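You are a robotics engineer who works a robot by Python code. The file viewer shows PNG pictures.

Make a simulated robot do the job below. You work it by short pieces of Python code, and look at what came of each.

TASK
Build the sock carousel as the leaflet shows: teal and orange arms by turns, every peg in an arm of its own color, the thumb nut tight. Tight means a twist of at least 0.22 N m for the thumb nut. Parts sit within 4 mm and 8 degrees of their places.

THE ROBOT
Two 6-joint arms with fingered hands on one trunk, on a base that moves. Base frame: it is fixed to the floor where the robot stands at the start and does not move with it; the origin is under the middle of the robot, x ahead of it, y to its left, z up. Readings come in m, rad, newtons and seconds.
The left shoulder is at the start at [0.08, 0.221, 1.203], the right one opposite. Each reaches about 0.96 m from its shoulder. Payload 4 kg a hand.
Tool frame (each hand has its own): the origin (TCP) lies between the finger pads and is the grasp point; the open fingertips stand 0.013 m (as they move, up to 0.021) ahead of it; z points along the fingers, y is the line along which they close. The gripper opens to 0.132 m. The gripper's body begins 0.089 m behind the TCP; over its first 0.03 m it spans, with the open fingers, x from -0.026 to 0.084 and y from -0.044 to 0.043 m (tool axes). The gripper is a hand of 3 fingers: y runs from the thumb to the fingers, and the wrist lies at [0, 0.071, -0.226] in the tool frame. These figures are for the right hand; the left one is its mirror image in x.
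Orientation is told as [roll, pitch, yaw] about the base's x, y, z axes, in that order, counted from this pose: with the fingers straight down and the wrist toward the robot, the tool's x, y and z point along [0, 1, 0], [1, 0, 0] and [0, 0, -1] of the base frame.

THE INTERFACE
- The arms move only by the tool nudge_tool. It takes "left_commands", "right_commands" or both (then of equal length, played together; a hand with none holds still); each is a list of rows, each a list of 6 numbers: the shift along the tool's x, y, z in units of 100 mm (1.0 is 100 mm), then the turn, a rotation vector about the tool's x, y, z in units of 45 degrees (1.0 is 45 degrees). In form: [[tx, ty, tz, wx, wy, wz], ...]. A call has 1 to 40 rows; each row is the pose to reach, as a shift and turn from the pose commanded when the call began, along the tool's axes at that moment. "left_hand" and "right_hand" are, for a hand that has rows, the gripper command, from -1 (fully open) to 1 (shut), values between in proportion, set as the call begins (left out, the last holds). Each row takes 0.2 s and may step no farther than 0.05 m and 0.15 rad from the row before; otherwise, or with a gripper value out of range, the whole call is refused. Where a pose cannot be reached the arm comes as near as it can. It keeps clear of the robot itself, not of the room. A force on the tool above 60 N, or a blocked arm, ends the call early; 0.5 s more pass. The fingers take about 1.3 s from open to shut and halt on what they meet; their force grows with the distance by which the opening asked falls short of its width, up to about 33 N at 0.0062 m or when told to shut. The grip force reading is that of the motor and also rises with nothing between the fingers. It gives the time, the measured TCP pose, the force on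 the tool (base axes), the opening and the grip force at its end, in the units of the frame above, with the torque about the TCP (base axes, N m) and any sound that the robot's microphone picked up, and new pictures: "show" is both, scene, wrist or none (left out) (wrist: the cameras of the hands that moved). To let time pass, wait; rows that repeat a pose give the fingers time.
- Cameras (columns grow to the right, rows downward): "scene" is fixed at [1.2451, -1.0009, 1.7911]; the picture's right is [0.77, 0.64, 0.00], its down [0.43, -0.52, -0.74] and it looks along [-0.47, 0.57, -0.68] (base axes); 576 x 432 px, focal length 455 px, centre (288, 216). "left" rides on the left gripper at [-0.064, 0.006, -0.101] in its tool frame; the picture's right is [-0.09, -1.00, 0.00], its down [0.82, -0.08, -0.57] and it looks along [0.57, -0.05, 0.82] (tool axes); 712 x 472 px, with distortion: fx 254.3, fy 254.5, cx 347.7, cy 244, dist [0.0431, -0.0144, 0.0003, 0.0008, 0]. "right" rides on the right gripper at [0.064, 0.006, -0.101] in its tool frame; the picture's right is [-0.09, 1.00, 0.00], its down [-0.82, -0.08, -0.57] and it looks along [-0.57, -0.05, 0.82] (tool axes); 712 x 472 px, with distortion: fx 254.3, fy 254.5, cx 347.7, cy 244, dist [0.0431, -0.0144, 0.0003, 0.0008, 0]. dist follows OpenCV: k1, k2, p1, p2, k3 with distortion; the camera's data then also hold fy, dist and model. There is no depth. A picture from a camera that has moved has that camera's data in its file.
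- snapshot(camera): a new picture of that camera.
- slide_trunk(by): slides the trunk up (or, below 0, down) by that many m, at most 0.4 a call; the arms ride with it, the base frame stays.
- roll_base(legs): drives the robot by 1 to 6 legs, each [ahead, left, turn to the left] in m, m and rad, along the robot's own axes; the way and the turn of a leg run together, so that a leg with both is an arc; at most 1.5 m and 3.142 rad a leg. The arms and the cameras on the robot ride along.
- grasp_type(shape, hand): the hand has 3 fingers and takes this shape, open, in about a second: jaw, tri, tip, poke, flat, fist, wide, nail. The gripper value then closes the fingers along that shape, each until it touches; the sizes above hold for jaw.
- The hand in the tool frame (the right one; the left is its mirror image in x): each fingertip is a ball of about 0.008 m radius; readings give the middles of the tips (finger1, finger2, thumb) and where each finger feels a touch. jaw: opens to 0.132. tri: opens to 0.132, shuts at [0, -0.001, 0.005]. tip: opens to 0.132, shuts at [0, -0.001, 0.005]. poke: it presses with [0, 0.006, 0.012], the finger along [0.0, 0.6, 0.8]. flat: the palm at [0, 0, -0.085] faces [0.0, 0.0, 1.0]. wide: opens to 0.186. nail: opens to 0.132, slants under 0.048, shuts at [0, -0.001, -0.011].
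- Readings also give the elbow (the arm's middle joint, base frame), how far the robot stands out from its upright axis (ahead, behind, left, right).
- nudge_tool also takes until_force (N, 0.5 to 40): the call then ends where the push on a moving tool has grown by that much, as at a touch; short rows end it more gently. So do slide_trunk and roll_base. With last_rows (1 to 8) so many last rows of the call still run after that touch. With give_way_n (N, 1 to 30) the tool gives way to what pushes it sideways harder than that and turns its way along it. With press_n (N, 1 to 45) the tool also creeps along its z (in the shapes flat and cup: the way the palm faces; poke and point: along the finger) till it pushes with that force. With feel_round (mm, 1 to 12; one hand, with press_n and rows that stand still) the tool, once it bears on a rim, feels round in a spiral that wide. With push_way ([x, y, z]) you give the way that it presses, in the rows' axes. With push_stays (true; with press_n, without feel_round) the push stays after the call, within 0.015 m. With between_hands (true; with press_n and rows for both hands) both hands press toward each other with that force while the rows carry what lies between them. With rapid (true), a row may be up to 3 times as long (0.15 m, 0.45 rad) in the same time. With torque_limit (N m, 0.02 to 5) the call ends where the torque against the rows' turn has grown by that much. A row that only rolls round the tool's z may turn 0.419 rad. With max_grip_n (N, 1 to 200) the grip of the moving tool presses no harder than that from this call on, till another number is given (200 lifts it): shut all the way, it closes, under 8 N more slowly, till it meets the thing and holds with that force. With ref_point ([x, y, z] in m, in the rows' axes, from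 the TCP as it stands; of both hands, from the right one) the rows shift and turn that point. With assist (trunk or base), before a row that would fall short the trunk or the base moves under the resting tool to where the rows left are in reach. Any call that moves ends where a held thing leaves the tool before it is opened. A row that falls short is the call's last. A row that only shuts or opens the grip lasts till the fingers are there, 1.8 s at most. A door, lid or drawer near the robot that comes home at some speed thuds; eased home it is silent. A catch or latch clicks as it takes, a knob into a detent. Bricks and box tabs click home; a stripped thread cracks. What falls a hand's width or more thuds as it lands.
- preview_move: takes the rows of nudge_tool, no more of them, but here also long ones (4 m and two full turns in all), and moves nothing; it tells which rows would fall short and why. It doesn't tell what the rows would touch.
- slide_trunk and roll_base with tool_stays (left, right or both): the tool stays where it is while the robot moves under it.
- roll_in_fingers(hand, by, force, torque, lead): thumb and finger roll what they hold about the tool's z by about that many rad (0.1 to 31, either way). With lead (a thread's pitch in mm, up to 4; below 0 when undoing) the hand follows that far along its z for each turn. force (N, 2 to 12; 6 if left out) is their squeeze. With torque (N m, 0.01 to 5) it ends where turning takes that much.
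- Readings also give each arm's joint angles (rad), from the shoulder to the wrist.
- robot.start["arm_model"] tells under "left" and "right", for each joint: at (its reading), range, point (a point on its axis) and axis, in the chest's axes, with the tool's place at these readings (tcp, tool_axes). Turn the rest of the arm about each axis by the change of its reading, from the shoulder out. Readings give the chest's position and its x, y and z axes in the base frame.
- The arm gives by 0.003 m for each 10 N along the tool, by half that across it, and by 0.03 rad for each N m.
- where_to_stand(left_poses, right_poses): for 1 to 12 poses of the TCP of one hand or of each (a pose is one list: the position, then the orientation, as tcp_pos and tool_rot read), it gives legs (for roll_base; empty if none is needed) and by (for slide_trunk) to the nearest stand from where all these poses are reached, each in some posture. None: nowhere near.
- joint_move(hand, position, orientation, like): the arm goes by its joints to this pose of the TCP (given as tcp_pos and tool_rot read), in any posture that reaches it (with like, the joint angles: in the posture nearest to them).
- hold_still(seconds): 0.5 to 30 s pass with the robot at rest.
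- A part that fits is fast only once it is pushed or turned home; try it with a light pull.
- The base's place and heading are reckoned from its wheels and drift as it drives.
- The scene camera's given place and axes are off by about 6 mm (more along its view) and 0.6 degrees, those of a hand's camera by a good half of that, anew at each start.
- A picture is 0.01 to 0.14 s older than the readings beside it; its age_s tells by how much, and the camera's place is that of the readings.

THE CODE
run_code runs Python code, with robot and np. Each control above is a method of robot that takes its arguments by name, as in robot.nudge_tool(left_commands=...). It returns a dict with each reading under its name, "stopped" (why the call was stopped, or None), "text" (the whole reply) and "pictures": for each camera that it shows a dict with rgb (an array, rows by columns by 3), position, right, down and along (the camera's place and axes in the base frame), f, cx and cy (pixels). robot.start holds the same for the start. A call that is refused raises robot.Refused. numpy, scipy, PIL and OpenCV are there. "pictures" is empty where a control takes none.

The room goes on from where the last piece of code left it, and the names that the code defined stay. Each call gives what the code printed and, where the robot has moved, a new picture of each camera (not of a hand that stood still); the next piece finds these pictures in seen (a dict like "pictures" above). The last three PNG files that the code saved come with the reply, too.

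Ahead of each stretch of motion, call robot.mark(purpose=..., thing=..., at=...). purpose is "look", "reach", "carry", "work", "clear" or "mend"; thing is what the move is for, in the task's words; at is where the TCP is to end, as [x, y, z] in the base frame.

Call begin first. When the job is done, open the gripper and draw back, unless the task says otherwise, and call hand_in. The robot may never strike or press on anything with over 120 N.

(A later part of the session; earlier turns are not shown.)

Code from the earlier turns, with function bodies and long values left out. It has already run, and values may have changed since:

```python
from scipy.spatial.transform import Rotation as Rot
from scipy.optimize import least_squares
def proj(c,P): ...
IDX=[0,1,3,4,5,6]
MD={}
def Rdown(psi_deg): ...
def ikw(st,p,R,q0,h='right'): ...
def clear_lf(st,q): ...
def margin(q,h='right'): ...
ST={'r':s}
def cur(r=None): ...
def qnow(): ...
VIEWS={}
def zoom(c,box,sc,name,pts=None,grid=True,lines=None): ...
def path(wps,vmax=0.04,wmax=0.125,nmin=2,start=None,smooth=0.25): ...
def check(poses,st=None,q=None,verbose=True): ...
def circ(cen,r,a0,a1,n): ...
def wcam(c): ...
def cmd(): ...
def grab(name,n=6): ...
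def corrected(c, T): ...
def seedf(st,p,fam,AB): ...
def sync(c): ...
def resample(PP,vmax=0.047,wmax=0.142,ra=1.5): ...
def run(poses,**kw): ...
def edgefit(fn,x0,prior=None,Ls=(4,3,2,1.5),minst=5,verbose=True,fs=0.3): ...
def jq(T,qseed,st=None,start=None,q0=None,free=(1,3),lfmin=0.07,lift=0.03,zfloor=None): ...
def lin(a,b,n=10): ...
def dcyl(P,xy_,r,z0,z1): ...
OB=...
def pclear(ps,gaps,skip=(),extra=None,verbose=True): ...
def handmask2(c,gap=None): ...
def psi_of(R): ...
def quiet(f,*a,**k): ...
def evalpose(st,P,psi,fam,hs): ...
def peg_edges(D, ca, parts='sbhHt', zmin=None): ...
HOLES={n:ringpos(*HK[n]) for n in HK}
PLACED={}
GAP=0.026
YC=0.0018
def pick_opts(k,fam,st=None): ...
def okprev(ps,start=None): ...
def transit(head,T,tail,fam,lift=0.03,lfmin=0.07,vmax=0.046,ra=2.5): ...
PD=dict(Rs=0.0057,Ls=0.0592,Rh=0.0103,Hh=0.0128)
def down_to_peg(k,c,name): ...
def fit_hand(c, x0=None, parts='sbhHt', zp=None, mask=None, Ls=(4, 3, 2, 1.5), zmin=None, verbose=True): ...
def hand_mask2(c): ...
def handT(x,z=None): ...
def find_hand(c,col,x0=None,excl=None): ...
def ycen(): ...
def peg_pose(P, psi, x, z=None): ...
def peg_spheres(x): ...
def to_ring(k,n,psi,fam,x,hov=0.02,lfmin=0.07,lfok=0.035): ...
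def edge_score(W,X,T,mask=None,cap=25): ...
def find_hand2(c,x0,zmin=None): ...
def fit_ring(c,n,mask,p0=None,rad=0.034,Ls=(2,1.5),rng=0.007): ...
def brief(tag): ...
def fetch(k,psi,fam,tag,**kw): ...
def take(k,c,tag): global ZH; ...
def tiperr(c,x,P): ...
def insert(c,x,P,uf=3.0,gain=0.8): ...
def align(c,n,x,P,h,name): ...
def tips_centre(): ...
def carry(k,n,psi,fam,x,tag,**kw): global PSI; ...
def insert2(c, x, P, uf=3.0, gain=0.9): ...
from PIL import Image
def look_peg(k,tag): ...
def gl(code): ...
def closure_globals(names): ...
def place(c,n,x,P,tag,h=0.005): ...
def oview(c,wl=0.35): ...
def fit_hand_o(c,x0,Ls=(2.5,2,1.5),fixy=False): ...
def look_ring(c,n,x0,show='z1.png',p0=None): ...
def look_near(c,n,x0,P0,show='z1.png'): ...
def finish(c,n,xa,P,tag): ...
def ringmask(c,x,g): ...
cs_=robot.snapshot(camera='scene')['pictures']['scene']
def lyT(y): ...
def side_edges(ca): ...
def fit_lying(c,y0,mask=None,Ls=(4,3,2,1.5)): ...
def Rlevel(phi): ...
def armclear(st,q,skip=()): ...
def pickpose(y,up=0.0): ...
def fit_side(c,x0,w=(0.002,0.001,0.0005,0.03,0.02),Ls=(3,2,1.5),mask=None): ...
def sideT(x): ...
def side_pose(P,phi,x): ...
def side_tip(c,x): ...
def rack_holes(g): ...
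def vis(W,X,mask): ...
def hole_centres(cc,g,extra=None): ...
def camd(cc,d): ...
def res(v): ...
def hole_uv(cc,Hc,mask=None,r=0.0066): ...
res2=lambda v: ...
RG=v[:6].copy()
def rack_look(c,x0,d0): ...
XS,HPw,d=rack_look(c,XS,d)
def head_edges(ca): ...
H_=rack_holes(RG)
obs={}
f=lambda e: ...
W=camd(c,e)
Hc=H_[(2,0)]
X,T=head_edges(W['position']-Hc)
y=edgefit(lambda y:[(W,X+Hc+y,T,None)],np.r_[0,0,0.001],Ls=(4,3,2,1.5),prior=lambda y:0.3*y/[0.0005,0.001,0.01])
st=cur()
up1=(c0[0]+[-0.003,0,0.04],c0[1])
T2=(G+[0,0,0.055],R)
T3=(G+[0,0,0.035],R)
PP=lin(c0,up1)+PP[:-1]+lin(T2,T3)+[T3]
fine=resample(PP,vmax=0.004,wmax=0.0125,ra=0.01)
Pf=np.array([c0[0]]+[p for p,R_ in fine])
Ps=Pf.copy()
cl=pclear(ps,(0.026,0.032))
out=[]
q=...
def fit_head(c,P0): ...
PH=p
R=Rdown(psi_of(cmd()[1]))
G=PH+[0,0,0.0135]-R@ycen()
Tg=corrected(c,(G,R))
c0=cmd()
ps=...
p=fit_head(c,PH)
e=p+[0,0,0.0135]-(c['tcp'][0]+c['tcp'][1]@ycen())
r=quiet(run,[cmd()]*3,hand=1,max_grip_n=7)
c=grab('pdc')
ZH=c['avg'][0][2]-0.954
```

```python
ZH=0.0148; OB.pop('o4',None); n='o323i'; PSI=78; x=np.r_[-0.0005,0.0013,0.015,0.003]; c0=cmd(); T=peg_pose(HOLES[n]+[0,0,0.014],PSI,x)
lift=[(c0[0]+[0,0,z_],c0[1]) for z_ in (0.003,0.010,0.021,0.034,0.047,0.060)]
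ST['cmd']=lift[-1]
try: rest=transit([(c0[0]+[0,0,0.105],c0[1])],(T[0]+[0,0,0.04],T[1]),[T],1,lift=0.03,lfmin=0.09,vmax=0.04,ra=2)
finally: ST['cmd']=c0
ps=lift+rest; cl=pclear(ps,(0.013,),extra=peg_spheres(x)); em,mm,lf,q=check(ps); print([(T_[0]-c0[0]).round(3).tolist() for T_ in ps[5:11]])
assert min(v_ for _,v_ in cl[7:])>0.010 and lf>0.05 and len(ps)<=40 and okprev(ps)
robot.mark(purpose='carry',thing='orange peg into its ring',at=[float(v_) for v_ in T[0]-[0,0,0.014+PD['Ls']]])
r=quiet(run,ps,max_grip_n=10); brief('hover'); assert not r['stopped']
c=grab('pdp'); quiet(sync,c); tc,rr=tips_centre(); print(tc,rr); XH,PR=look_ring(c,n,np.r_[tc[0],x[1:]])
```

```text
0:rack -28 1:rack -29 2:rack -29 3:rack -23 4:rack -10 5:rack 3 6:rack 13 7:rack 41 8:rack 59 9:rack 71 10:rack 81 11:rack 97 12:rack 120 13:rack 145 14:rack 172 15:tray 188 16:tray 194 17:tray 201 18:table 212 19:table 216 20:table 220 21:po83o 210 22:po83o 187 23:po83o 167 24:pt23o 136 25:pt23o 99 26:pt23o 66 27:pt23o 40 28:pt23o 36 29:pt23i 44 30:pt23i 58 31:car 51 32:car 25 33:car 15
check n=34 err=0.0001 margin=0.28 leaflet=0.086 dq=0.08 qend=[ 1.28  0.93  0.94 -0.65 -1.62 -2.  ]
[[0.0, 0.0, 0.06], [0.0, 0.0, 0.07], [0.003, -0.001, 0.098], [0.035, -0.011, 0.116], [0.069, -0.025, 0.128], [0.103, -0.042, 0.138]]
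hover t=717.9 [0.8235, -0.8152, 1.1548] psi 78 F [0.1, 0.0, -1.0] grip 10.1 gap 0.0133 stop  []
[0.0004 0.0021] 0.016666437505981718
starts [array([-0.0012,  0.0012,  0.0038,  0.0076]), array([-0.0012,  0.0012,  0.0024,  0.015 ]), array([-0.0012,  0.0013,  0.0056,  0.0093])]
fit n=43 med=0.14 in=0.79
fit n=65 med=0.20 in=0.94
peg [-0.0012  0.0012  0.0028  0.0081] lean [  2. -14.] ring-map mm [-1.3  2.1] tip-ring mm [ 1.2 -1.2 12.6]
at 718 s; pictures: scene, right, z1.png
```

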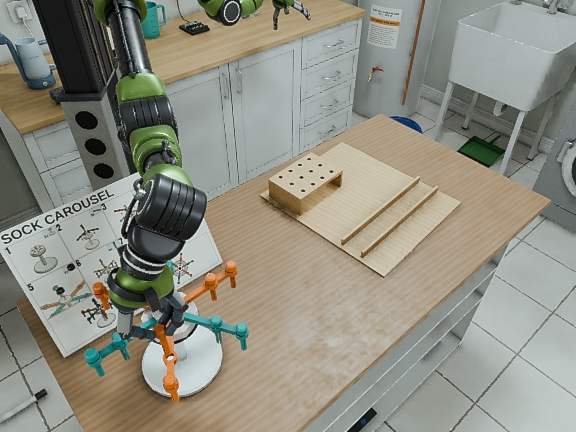

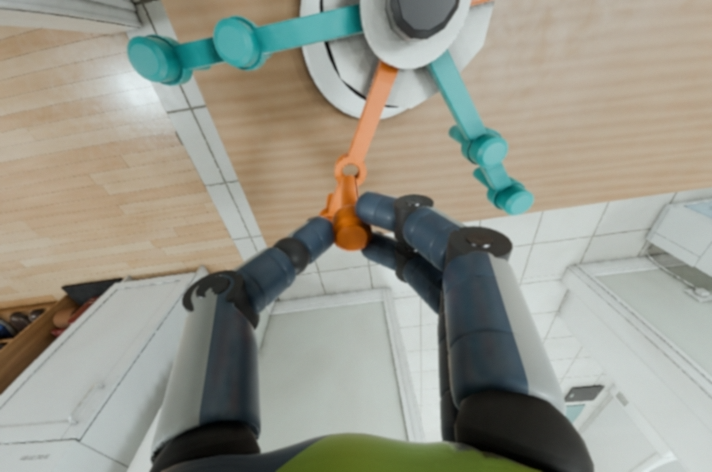

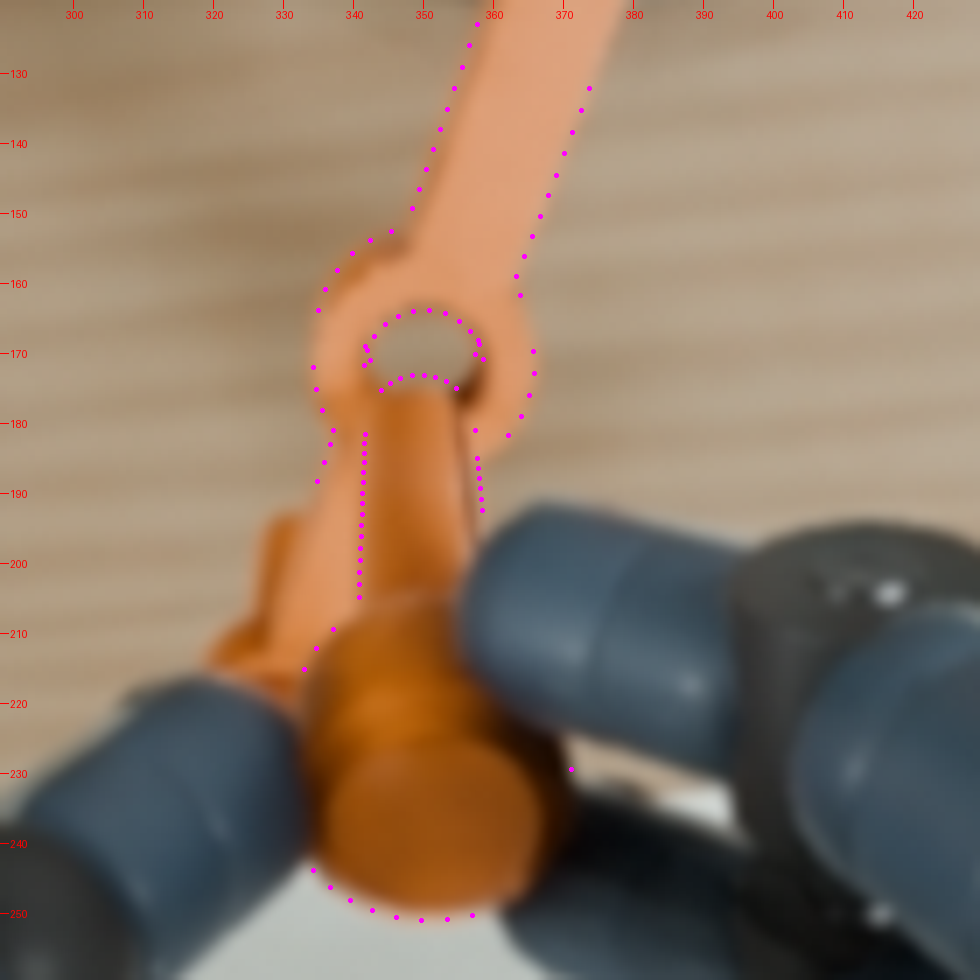

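```python
XH[3]=-0.012; XH[2]=0.008
c,x1,P=align(c,n,XH,PR,0.005,'pdq')
```

```text
near t=718.7 [0.8221, -0.8129, 1.1484] psi 78 F [0.0, -0.1, -0.5] grip 9.8 gap 0.0134 stop  []
starts [array([-0.0013,  0.0013,  0.0151, -0.0154]), array([-0.0014,  0.0013,  0.0146, -0.0151]), array([-0.0013,  0.0013,  0.0152, -0.015 ])]
fit n=43 med=0.19 in=0.81
fit n=65 med=0.23 in=0.91
peg [-0.0012  0.0013  0.0155 -0.012 ] lean [1. 5.] ring moved mm [-0.9 -0.4] tip-ring mm [0.9 0.2 5. ]
at 719 s; pictures: scene, right, z1.png
```

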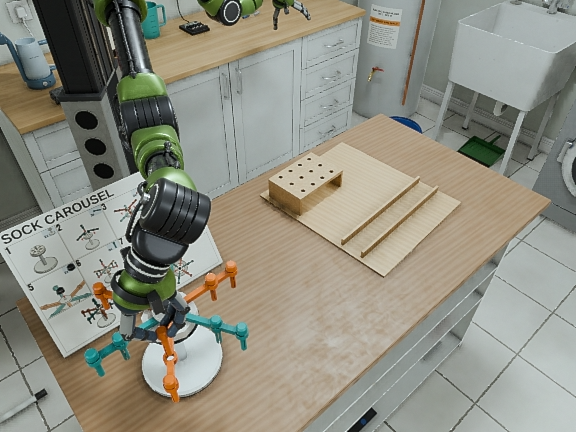

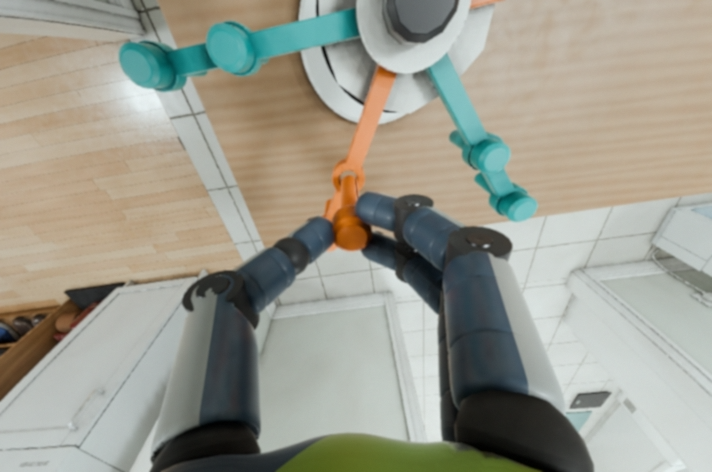

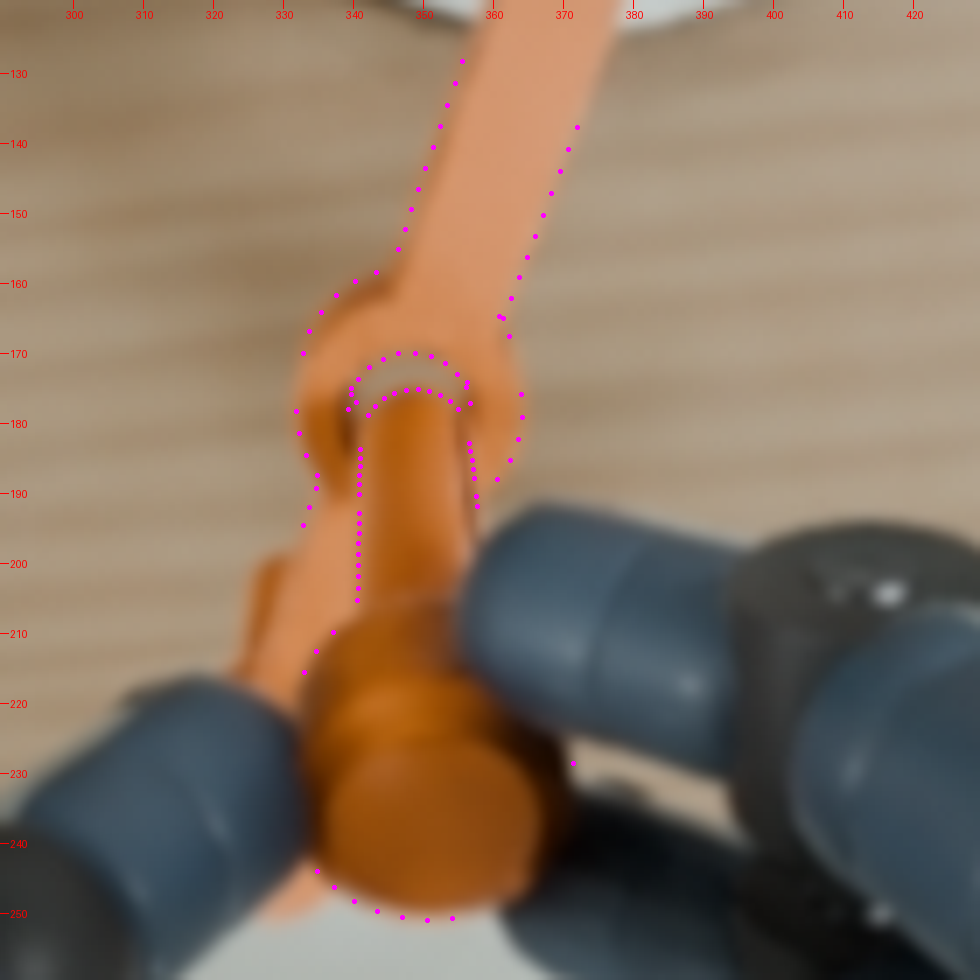

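```python
xa=x1.copy(); xa[3]=-0.014
finish(c,n,xa,P,'pd')
```

```text
shift mm [-0.8 -0.5 -0. ] turn [0.005 0.001 0.002]
insert t=722.7 [0.8217, -0.813, 1.0837] psi 78 F [-0.1, 0.9, 1.6] grip 10.2 gap 0.0128 stop  []
head underside above ring mm -0.1
at 723 s; pictures: scene, right, z2.png
```

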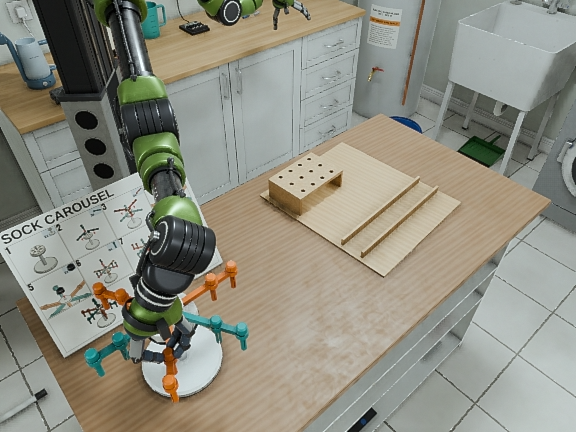

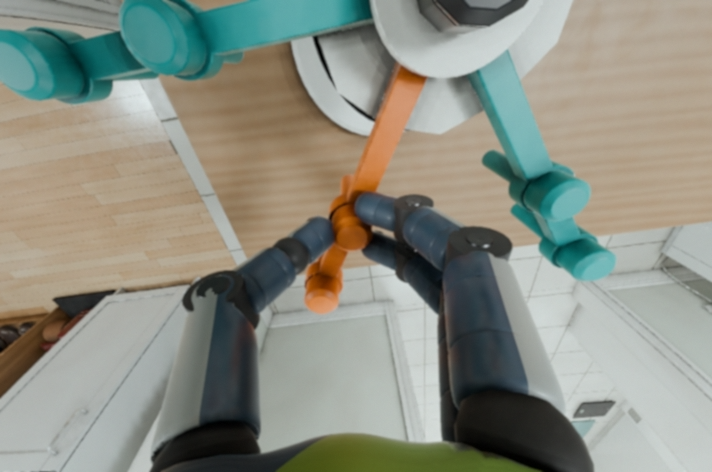

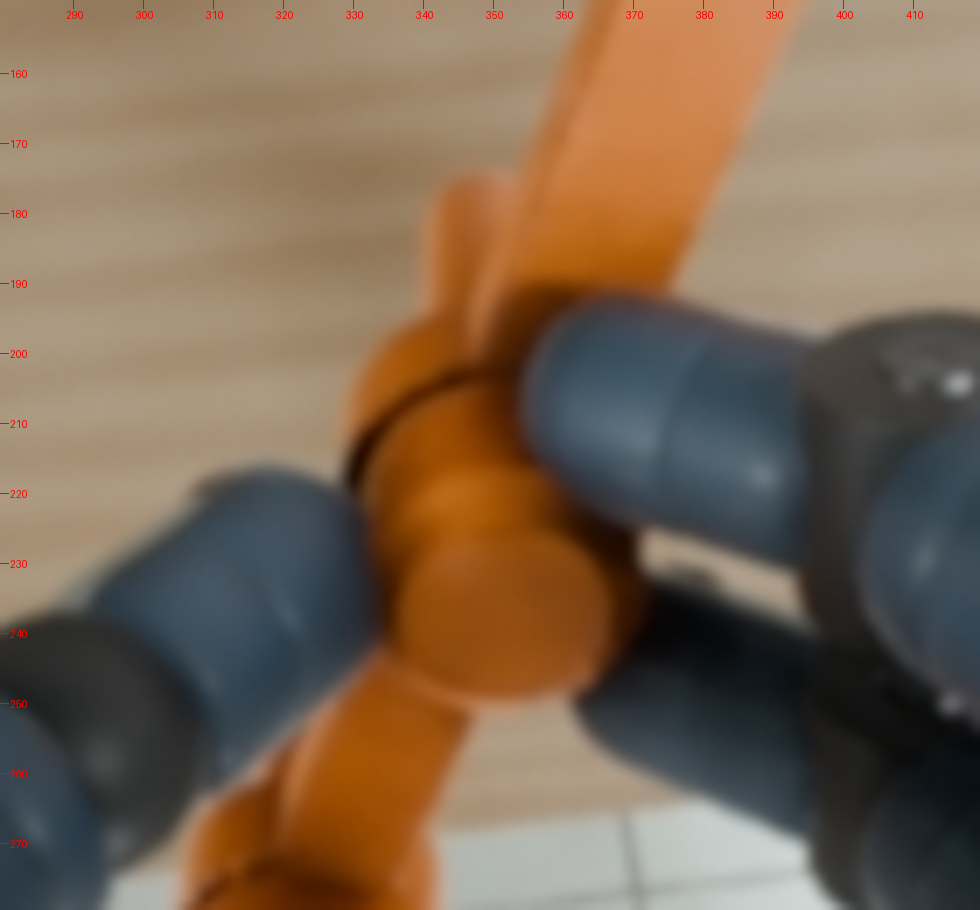

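```python
c0=cmd(); TE=(np.array([0.70,-0.47,1.21]),Rdown(125))
robot.mark(purpose='clear',thing='finished sock carousel',at=[float(v_) for v_ in TE[0]])
up1=(c0[0]+[0,0,0.065],c0[1]); ps=[c0]+resample([c0]+lin(c0,up1),vmax=0.03,ra=2)
pclear(ps,(GAP,)); assert okprev(ps)
quiet(run,ps,gap=GAP); brief('up')
PP,qs=jq(TE,seedf(cur(),TE[0],1,'B'),lift=0.035,lfmin=0.09); ps=resample(PP,vmax=0.04,ra=2.5)
cl=pclear(ps,(GAP,0.07,0.132)); em,mm,lf,q=check(ps); assert min(v_ for _,v_ in cl)>0.02 and lf>0.05 and okprev(ps)
quiet(run,ps,hand=-1); brief('clear')
c=grab('fin'); cs_=robot.snapshot(camera='scene')['pictures']['scene']; zoom(cs_,(70,230,270,415),5,'z1.png')
```

```text
0:car 3 1:po323i 4 2:po323i 17 3:po323i 37 4:po323i 44
up t=725.1 [0.8227, -0.8143, 1.1382] psi 78 F [0.6, 0.3, 0.1] grip 0.1 gap 0.0268 stop  []
Traceback (most recent call last):
  File "code261", line 6, in <module>
    PP,qs=jq(TE,seedf(cur(),TE[0],1,'B'),lift=0.035,lfmin=0.09); ps=resample(PP,vmax=0.04,ra=2.5)
          ~~^^^^^^^^^^^^^^^^^^^^^^^^^^^^^^^^^^^^^^^^^^^^^^^^^^^
  File "code91", line 3, in jq
    qa,e=ikw(st,*start,qnow() if q0 is None else q0); qb,e2=ikw(st,*T,qseed); assert e<1e-3 and e2<1e-3,(e,e2)
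                                                                                     ^^^^^^^^^^^^^^^^^^
AssertionError: (np.float64(9.239819879188698e-06), np.float64(0.005914203425381698))
at 725 s; pictures: scene, right
```

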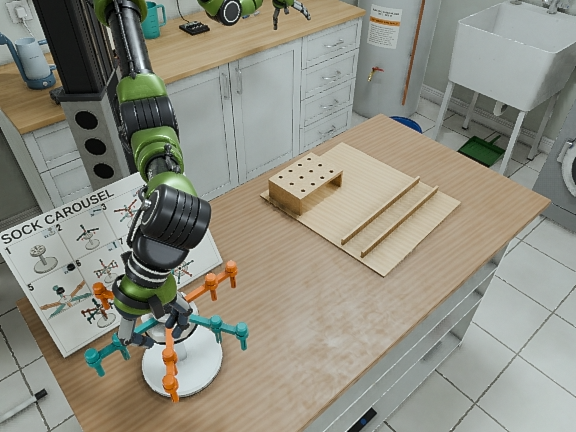

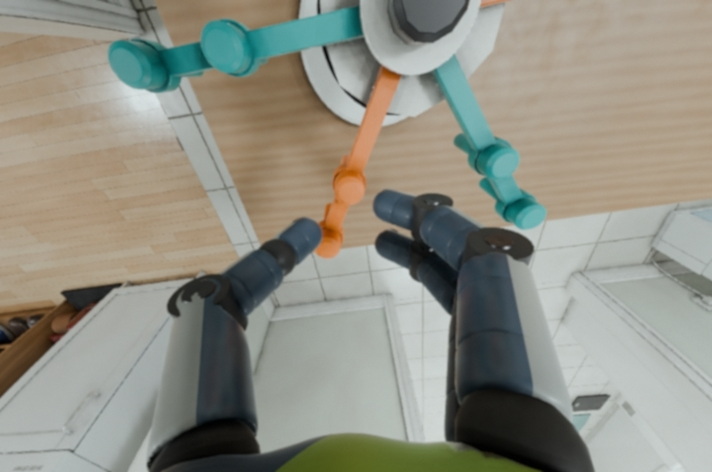

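```python
TE=(np.array([0.80,-0.44,1.19]),Rdown(135)); q,e_=ikw(cur(),*TE,qnow()); print(q[IDX].round(2),e_,margin(q),cmd()[0])
PP,qs=jq(TE,q,lift=0.04,lfmin=0.09); ps=resample(PP,vmax=0.04,ra=2.5)
cl=pclear(ps,(GAP,0.07,0.132)); em,mm,lf,q=check(ps); assert min(v_ for _,v_ in cl)>0.02 and lf>0.05 and okprev(ps)
robot.mark(purpose='clear',thing='finished sock carousel',at=[float(v_) for v_ in TE[0]])
quiet(run,ps,hand=-1); brief('clear')
c=grab('fin'); cs_=robot.snapshot(camera='scene')['pictures']['scene']; zoom(cs_,(70,230,270,415),5,'z1.png')
```

```text
[ 0.69  0.52  1.84 -0.53 -1.81 -2.56] 3.8096035552858243e-06 0.1926315463971353 [ 0.8211 -0.8138  1.1395]
jq bump [ 0.47 -0.59 -0.12  0.12] lf 0.019 margin 0.19 qb [ 0.69  0.52  1.84 -0.53 -1.81 -2.56]
0:po323i 45 1:po323i 53 2:po323o 66 3:po323o 89 4:pt23o 112 5:pt23o 136 6:pt23o 161 7:pt23o 187 8:pt23o 209 9:pt23o 221 10:pt23o 220 11:pt23o 213 12:pt23o 206 13:po83o 192 14:po83o 173 15:po83o 162 16:po83o 159
check n=17 err=0.0001 margin=0.19 leaflet=0.019 dq=0.16 qend=[ 0.69  0.52  1.84 -0.53 -1.81 -2.56]
Traceback (most recent call last):
  File "code262", line 3, in <module>
    cl=pclear(ps,(GAP,0.07,0.132)); em,mm,lf,q=check(ps); assert min(v_ for _,v_ in cl)>0.02 and lf>0.05 and okprev(ps)
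                                                                 ^^^^^^^^^^^^^^^^^^^^^^^^^^^^^^^^^^^^^^^^^^^^^^^^^^^^^^
AssertionError
at 725 s; pictures: none, as the robot has not moved
```

```python
TE=(np.array([0.85,-0.28,1.17]),Rdown(135)); q,e_=ikw(cur(),*TE,qnow()); print(q[IDX].round(2),e_,margin(q),clear_lf(cur(),q))
PP,qs=jq(TE,q,lift=0.04,lfmin=0.09); ps=resample(PP,vmax=0.04,ra=2.5)
cl=pclear(ps,(GAP,0.07,0.132)); em,mm,lf,q=check(ps); assert min(v_ for _,v_ in cl)>0.02 and lf>0.06 and okprev(ps)
robot.mark(purpose='clear',thing='finished sock carousel',at=[float(v_) for v_ in TE[0]])
quiet(run,ps,hand=-1); brief('clear')
c=grab('fin'); cs_=robot.snapshot(camera='scene')['pictures']['scene']; zoom(cs_,(70,230,270,415),5,'z1.png')
```

```text
[ 0.41  0.67  1.48 -0.64 -1.76 -2.26] 4.5839777319190675e-07 0.24239872439729093 0.108040271987139
jq bump [ 0.    0.11  0.   -0.01] lf 0.090 margin 0.24 qb [ 0.41  0.67  1.48 -0.64 -1.76 -2.26]
0:po323i 45 1:po323i 50 2:pt23i 60 3:pt23o 70 4:pt23o 78 5:pt23o 87 6:pt23o 97 7:pt23o 113 8:pt23o 136 9:pt23o 164 10:pt23o 195 11:po83o 220 12:po83o 237 13:po83o 258 14:rack 255 15:rack 245 16:rack 241
check n=17 err=0.0001 margin=0.24 leaflet=0.090 dq=0.06 qend=[ 0.41  0.67  1.48 -0.64 -1.76 -2.26]
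clear t=729.7 [0.8526, -0.2805, 1.1693] psi 135 F [0.1, -1.1, -0.3] grip 0.0 gap 0.1317 stop  []
at 730 s; pictures: scene, right, z1.png
```

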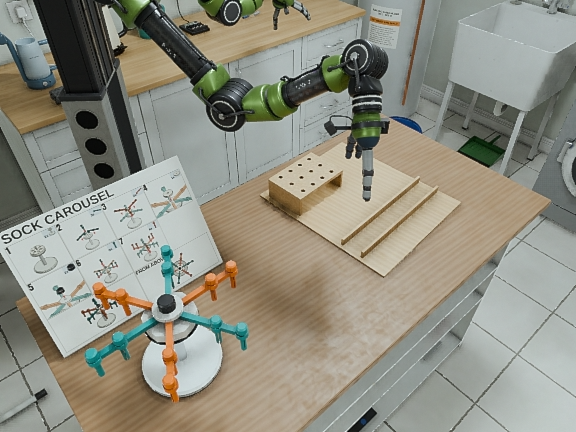

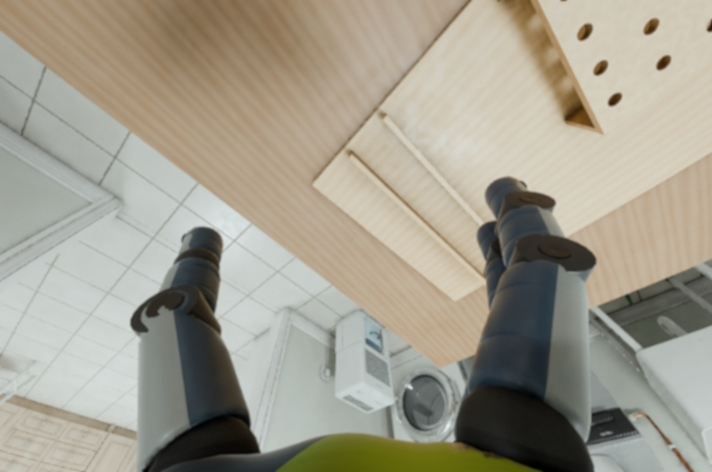

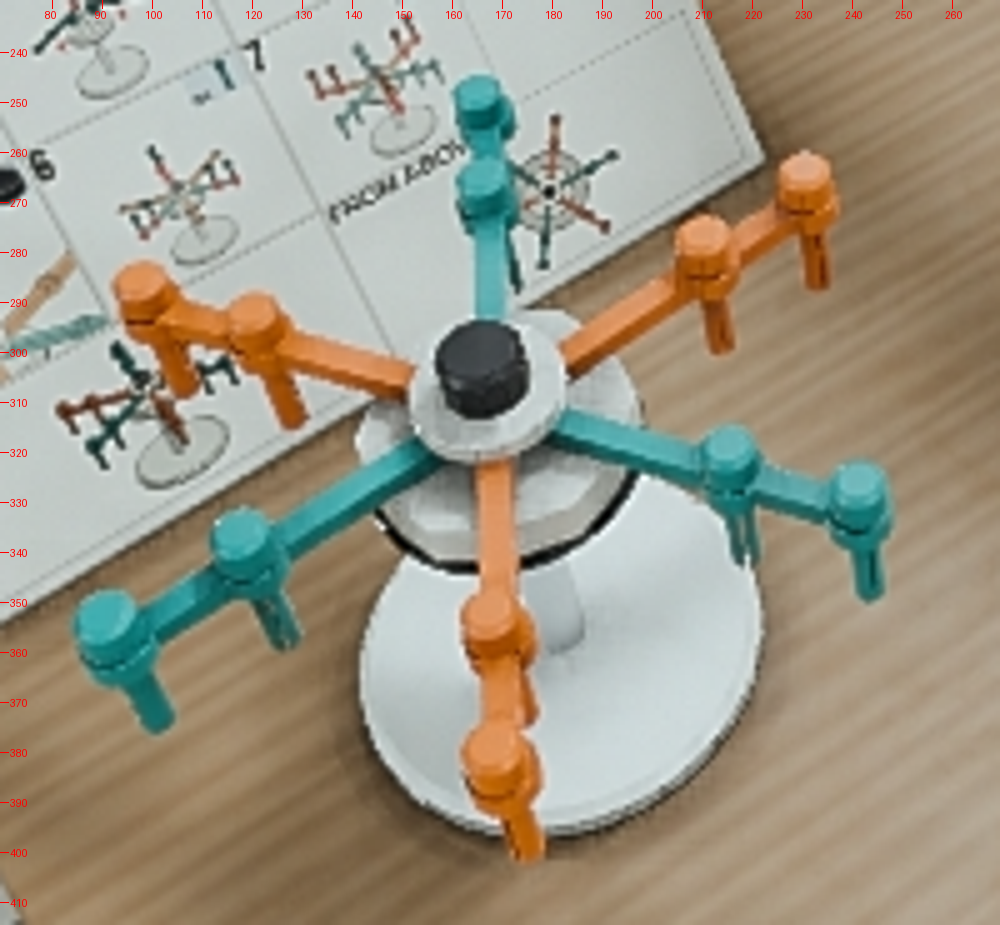

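```python
s0=robot.start['pictures']['scene']['rgb']; s1=cs_['rgb']
Image.fromarray(np.concatenate([s0,s1],1)).save('z1.png')
# height of each head over its ring, from the scene picture
out=[]
for nme,P in PLACED.items():
    X,T=peg_edges(PD,cs_['position']-P,'hHt'); X2,T2=peg_edges(PD,cs_['position']-P,'b'); out.append((nme,P,np.r_[X,X2],np.r_[T,T2]))
def sc(d): return sum(edge_score(cs_,X+P+d,T) for _,P,X,T in out)
rt,dn=np.array(cs_['right']),np.array(cs_['down'])
best=max((sc(a*rt+b*dn),a,b) for a in np.arange(-0.02,0.0201,0.001) for b in np.arange(-0.02,0.0201,0.001)); d0=best[1]*rt+best[2]*dn; pts_=[]
for nme,P,X,T in out:
    b_=max((edge_score(cs_,X+P+d0+a*rt+[0,0,z_],T),a,z_) for a in np.arange(-0.004,0.0041,0.001) for z_ in np.arange(-0.008,0.0121,0.001)); print(nme,'dz mm %.0f'%(b_[2]*1e3),end='; '); pts_.append(proj(cs_,X+P+d0+b_[1]*rt+[0,0,b_[2]]))
zoom(cs_,(70,230,270,415),5,'z2.png',pts=np.concatenate(pts_))
```

```text
t23o dz mm -4; t23i dz mm -1; t263o dz mm 5; t263i dz mm 1; t143i dz mm 1; t143o dz mm -1; o203o dz mm 0; o203i dz mm 0; o83i dz mm 0; o83o dz mm -1; o323o dz mm -5; o323i dz mm -7;
at 730 s; pictures: z1.png, z2.png
```

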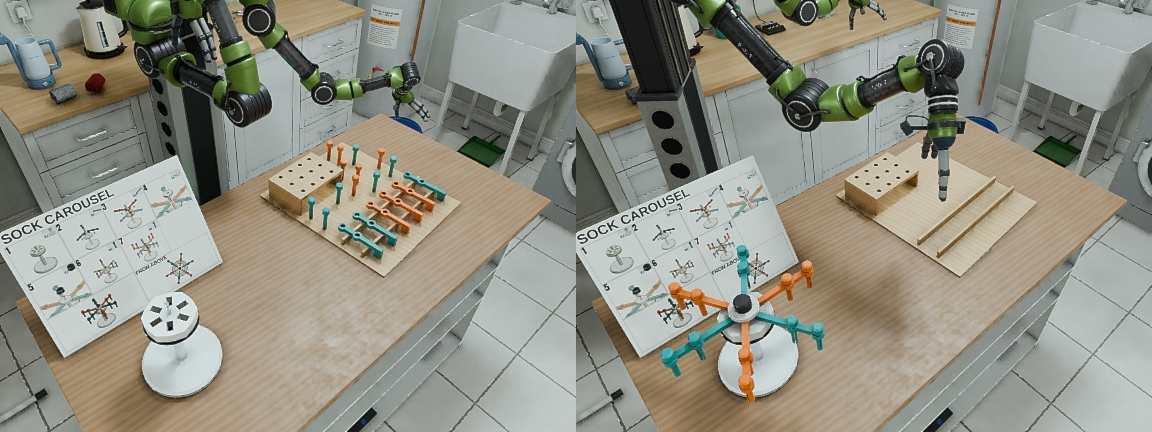

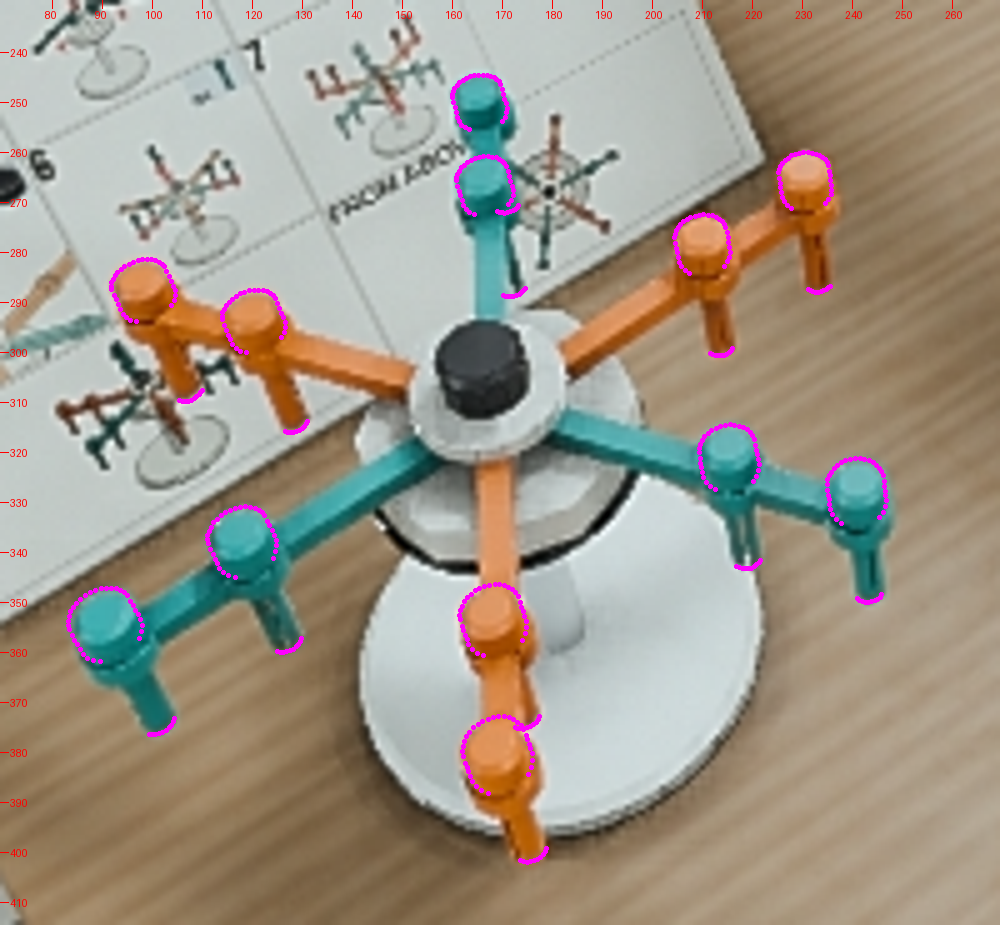

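```python
tiles=[]
for nm,box in (('p7s',(315,300,425,400)),('pbs',(505,180,645,330)),('p8s',(500,90,700,250)),('pas',(225,130,325,220))):
    im=Image.fromarray(VIEWS[nm]['rgb']).crop(box); k_=480/max(im.size); im=im.resize((int(im.width*k_),int(im.height*k_)),Image.BICUBIC); t_=Image.new('RGB',(480,480)); t_.paste(im,(0,0)); tiles.append(np.array(t_))
Image.fromarray(np.concatenate([np.concatenate(tiles[:2],1),np.concatenate(tiles[2:],1)],0)).save('z1.png')
print(ST['r']['right_finger_gap'],ST['r']['left_finger_gap'])
```

```text
0.1317 0.1318
at 730 s; pictures: z1.png
```

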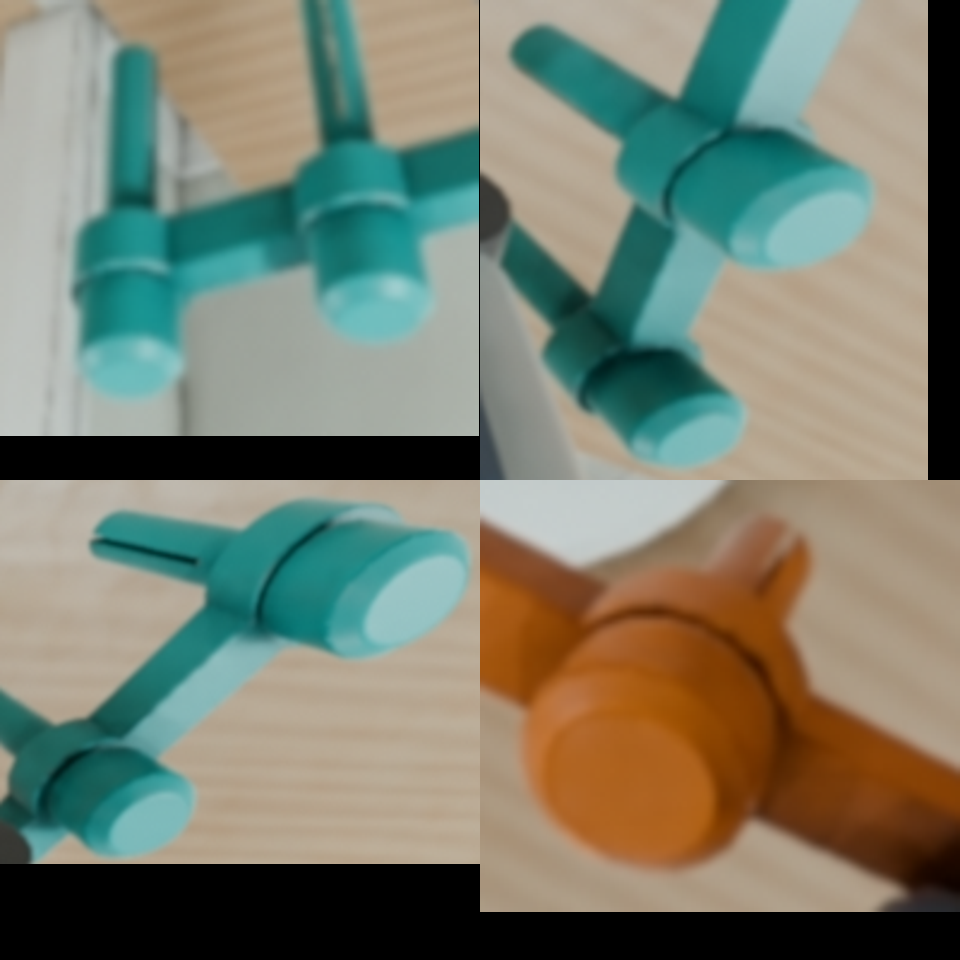

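Request:
hand_in()

```text
Handed in.
```

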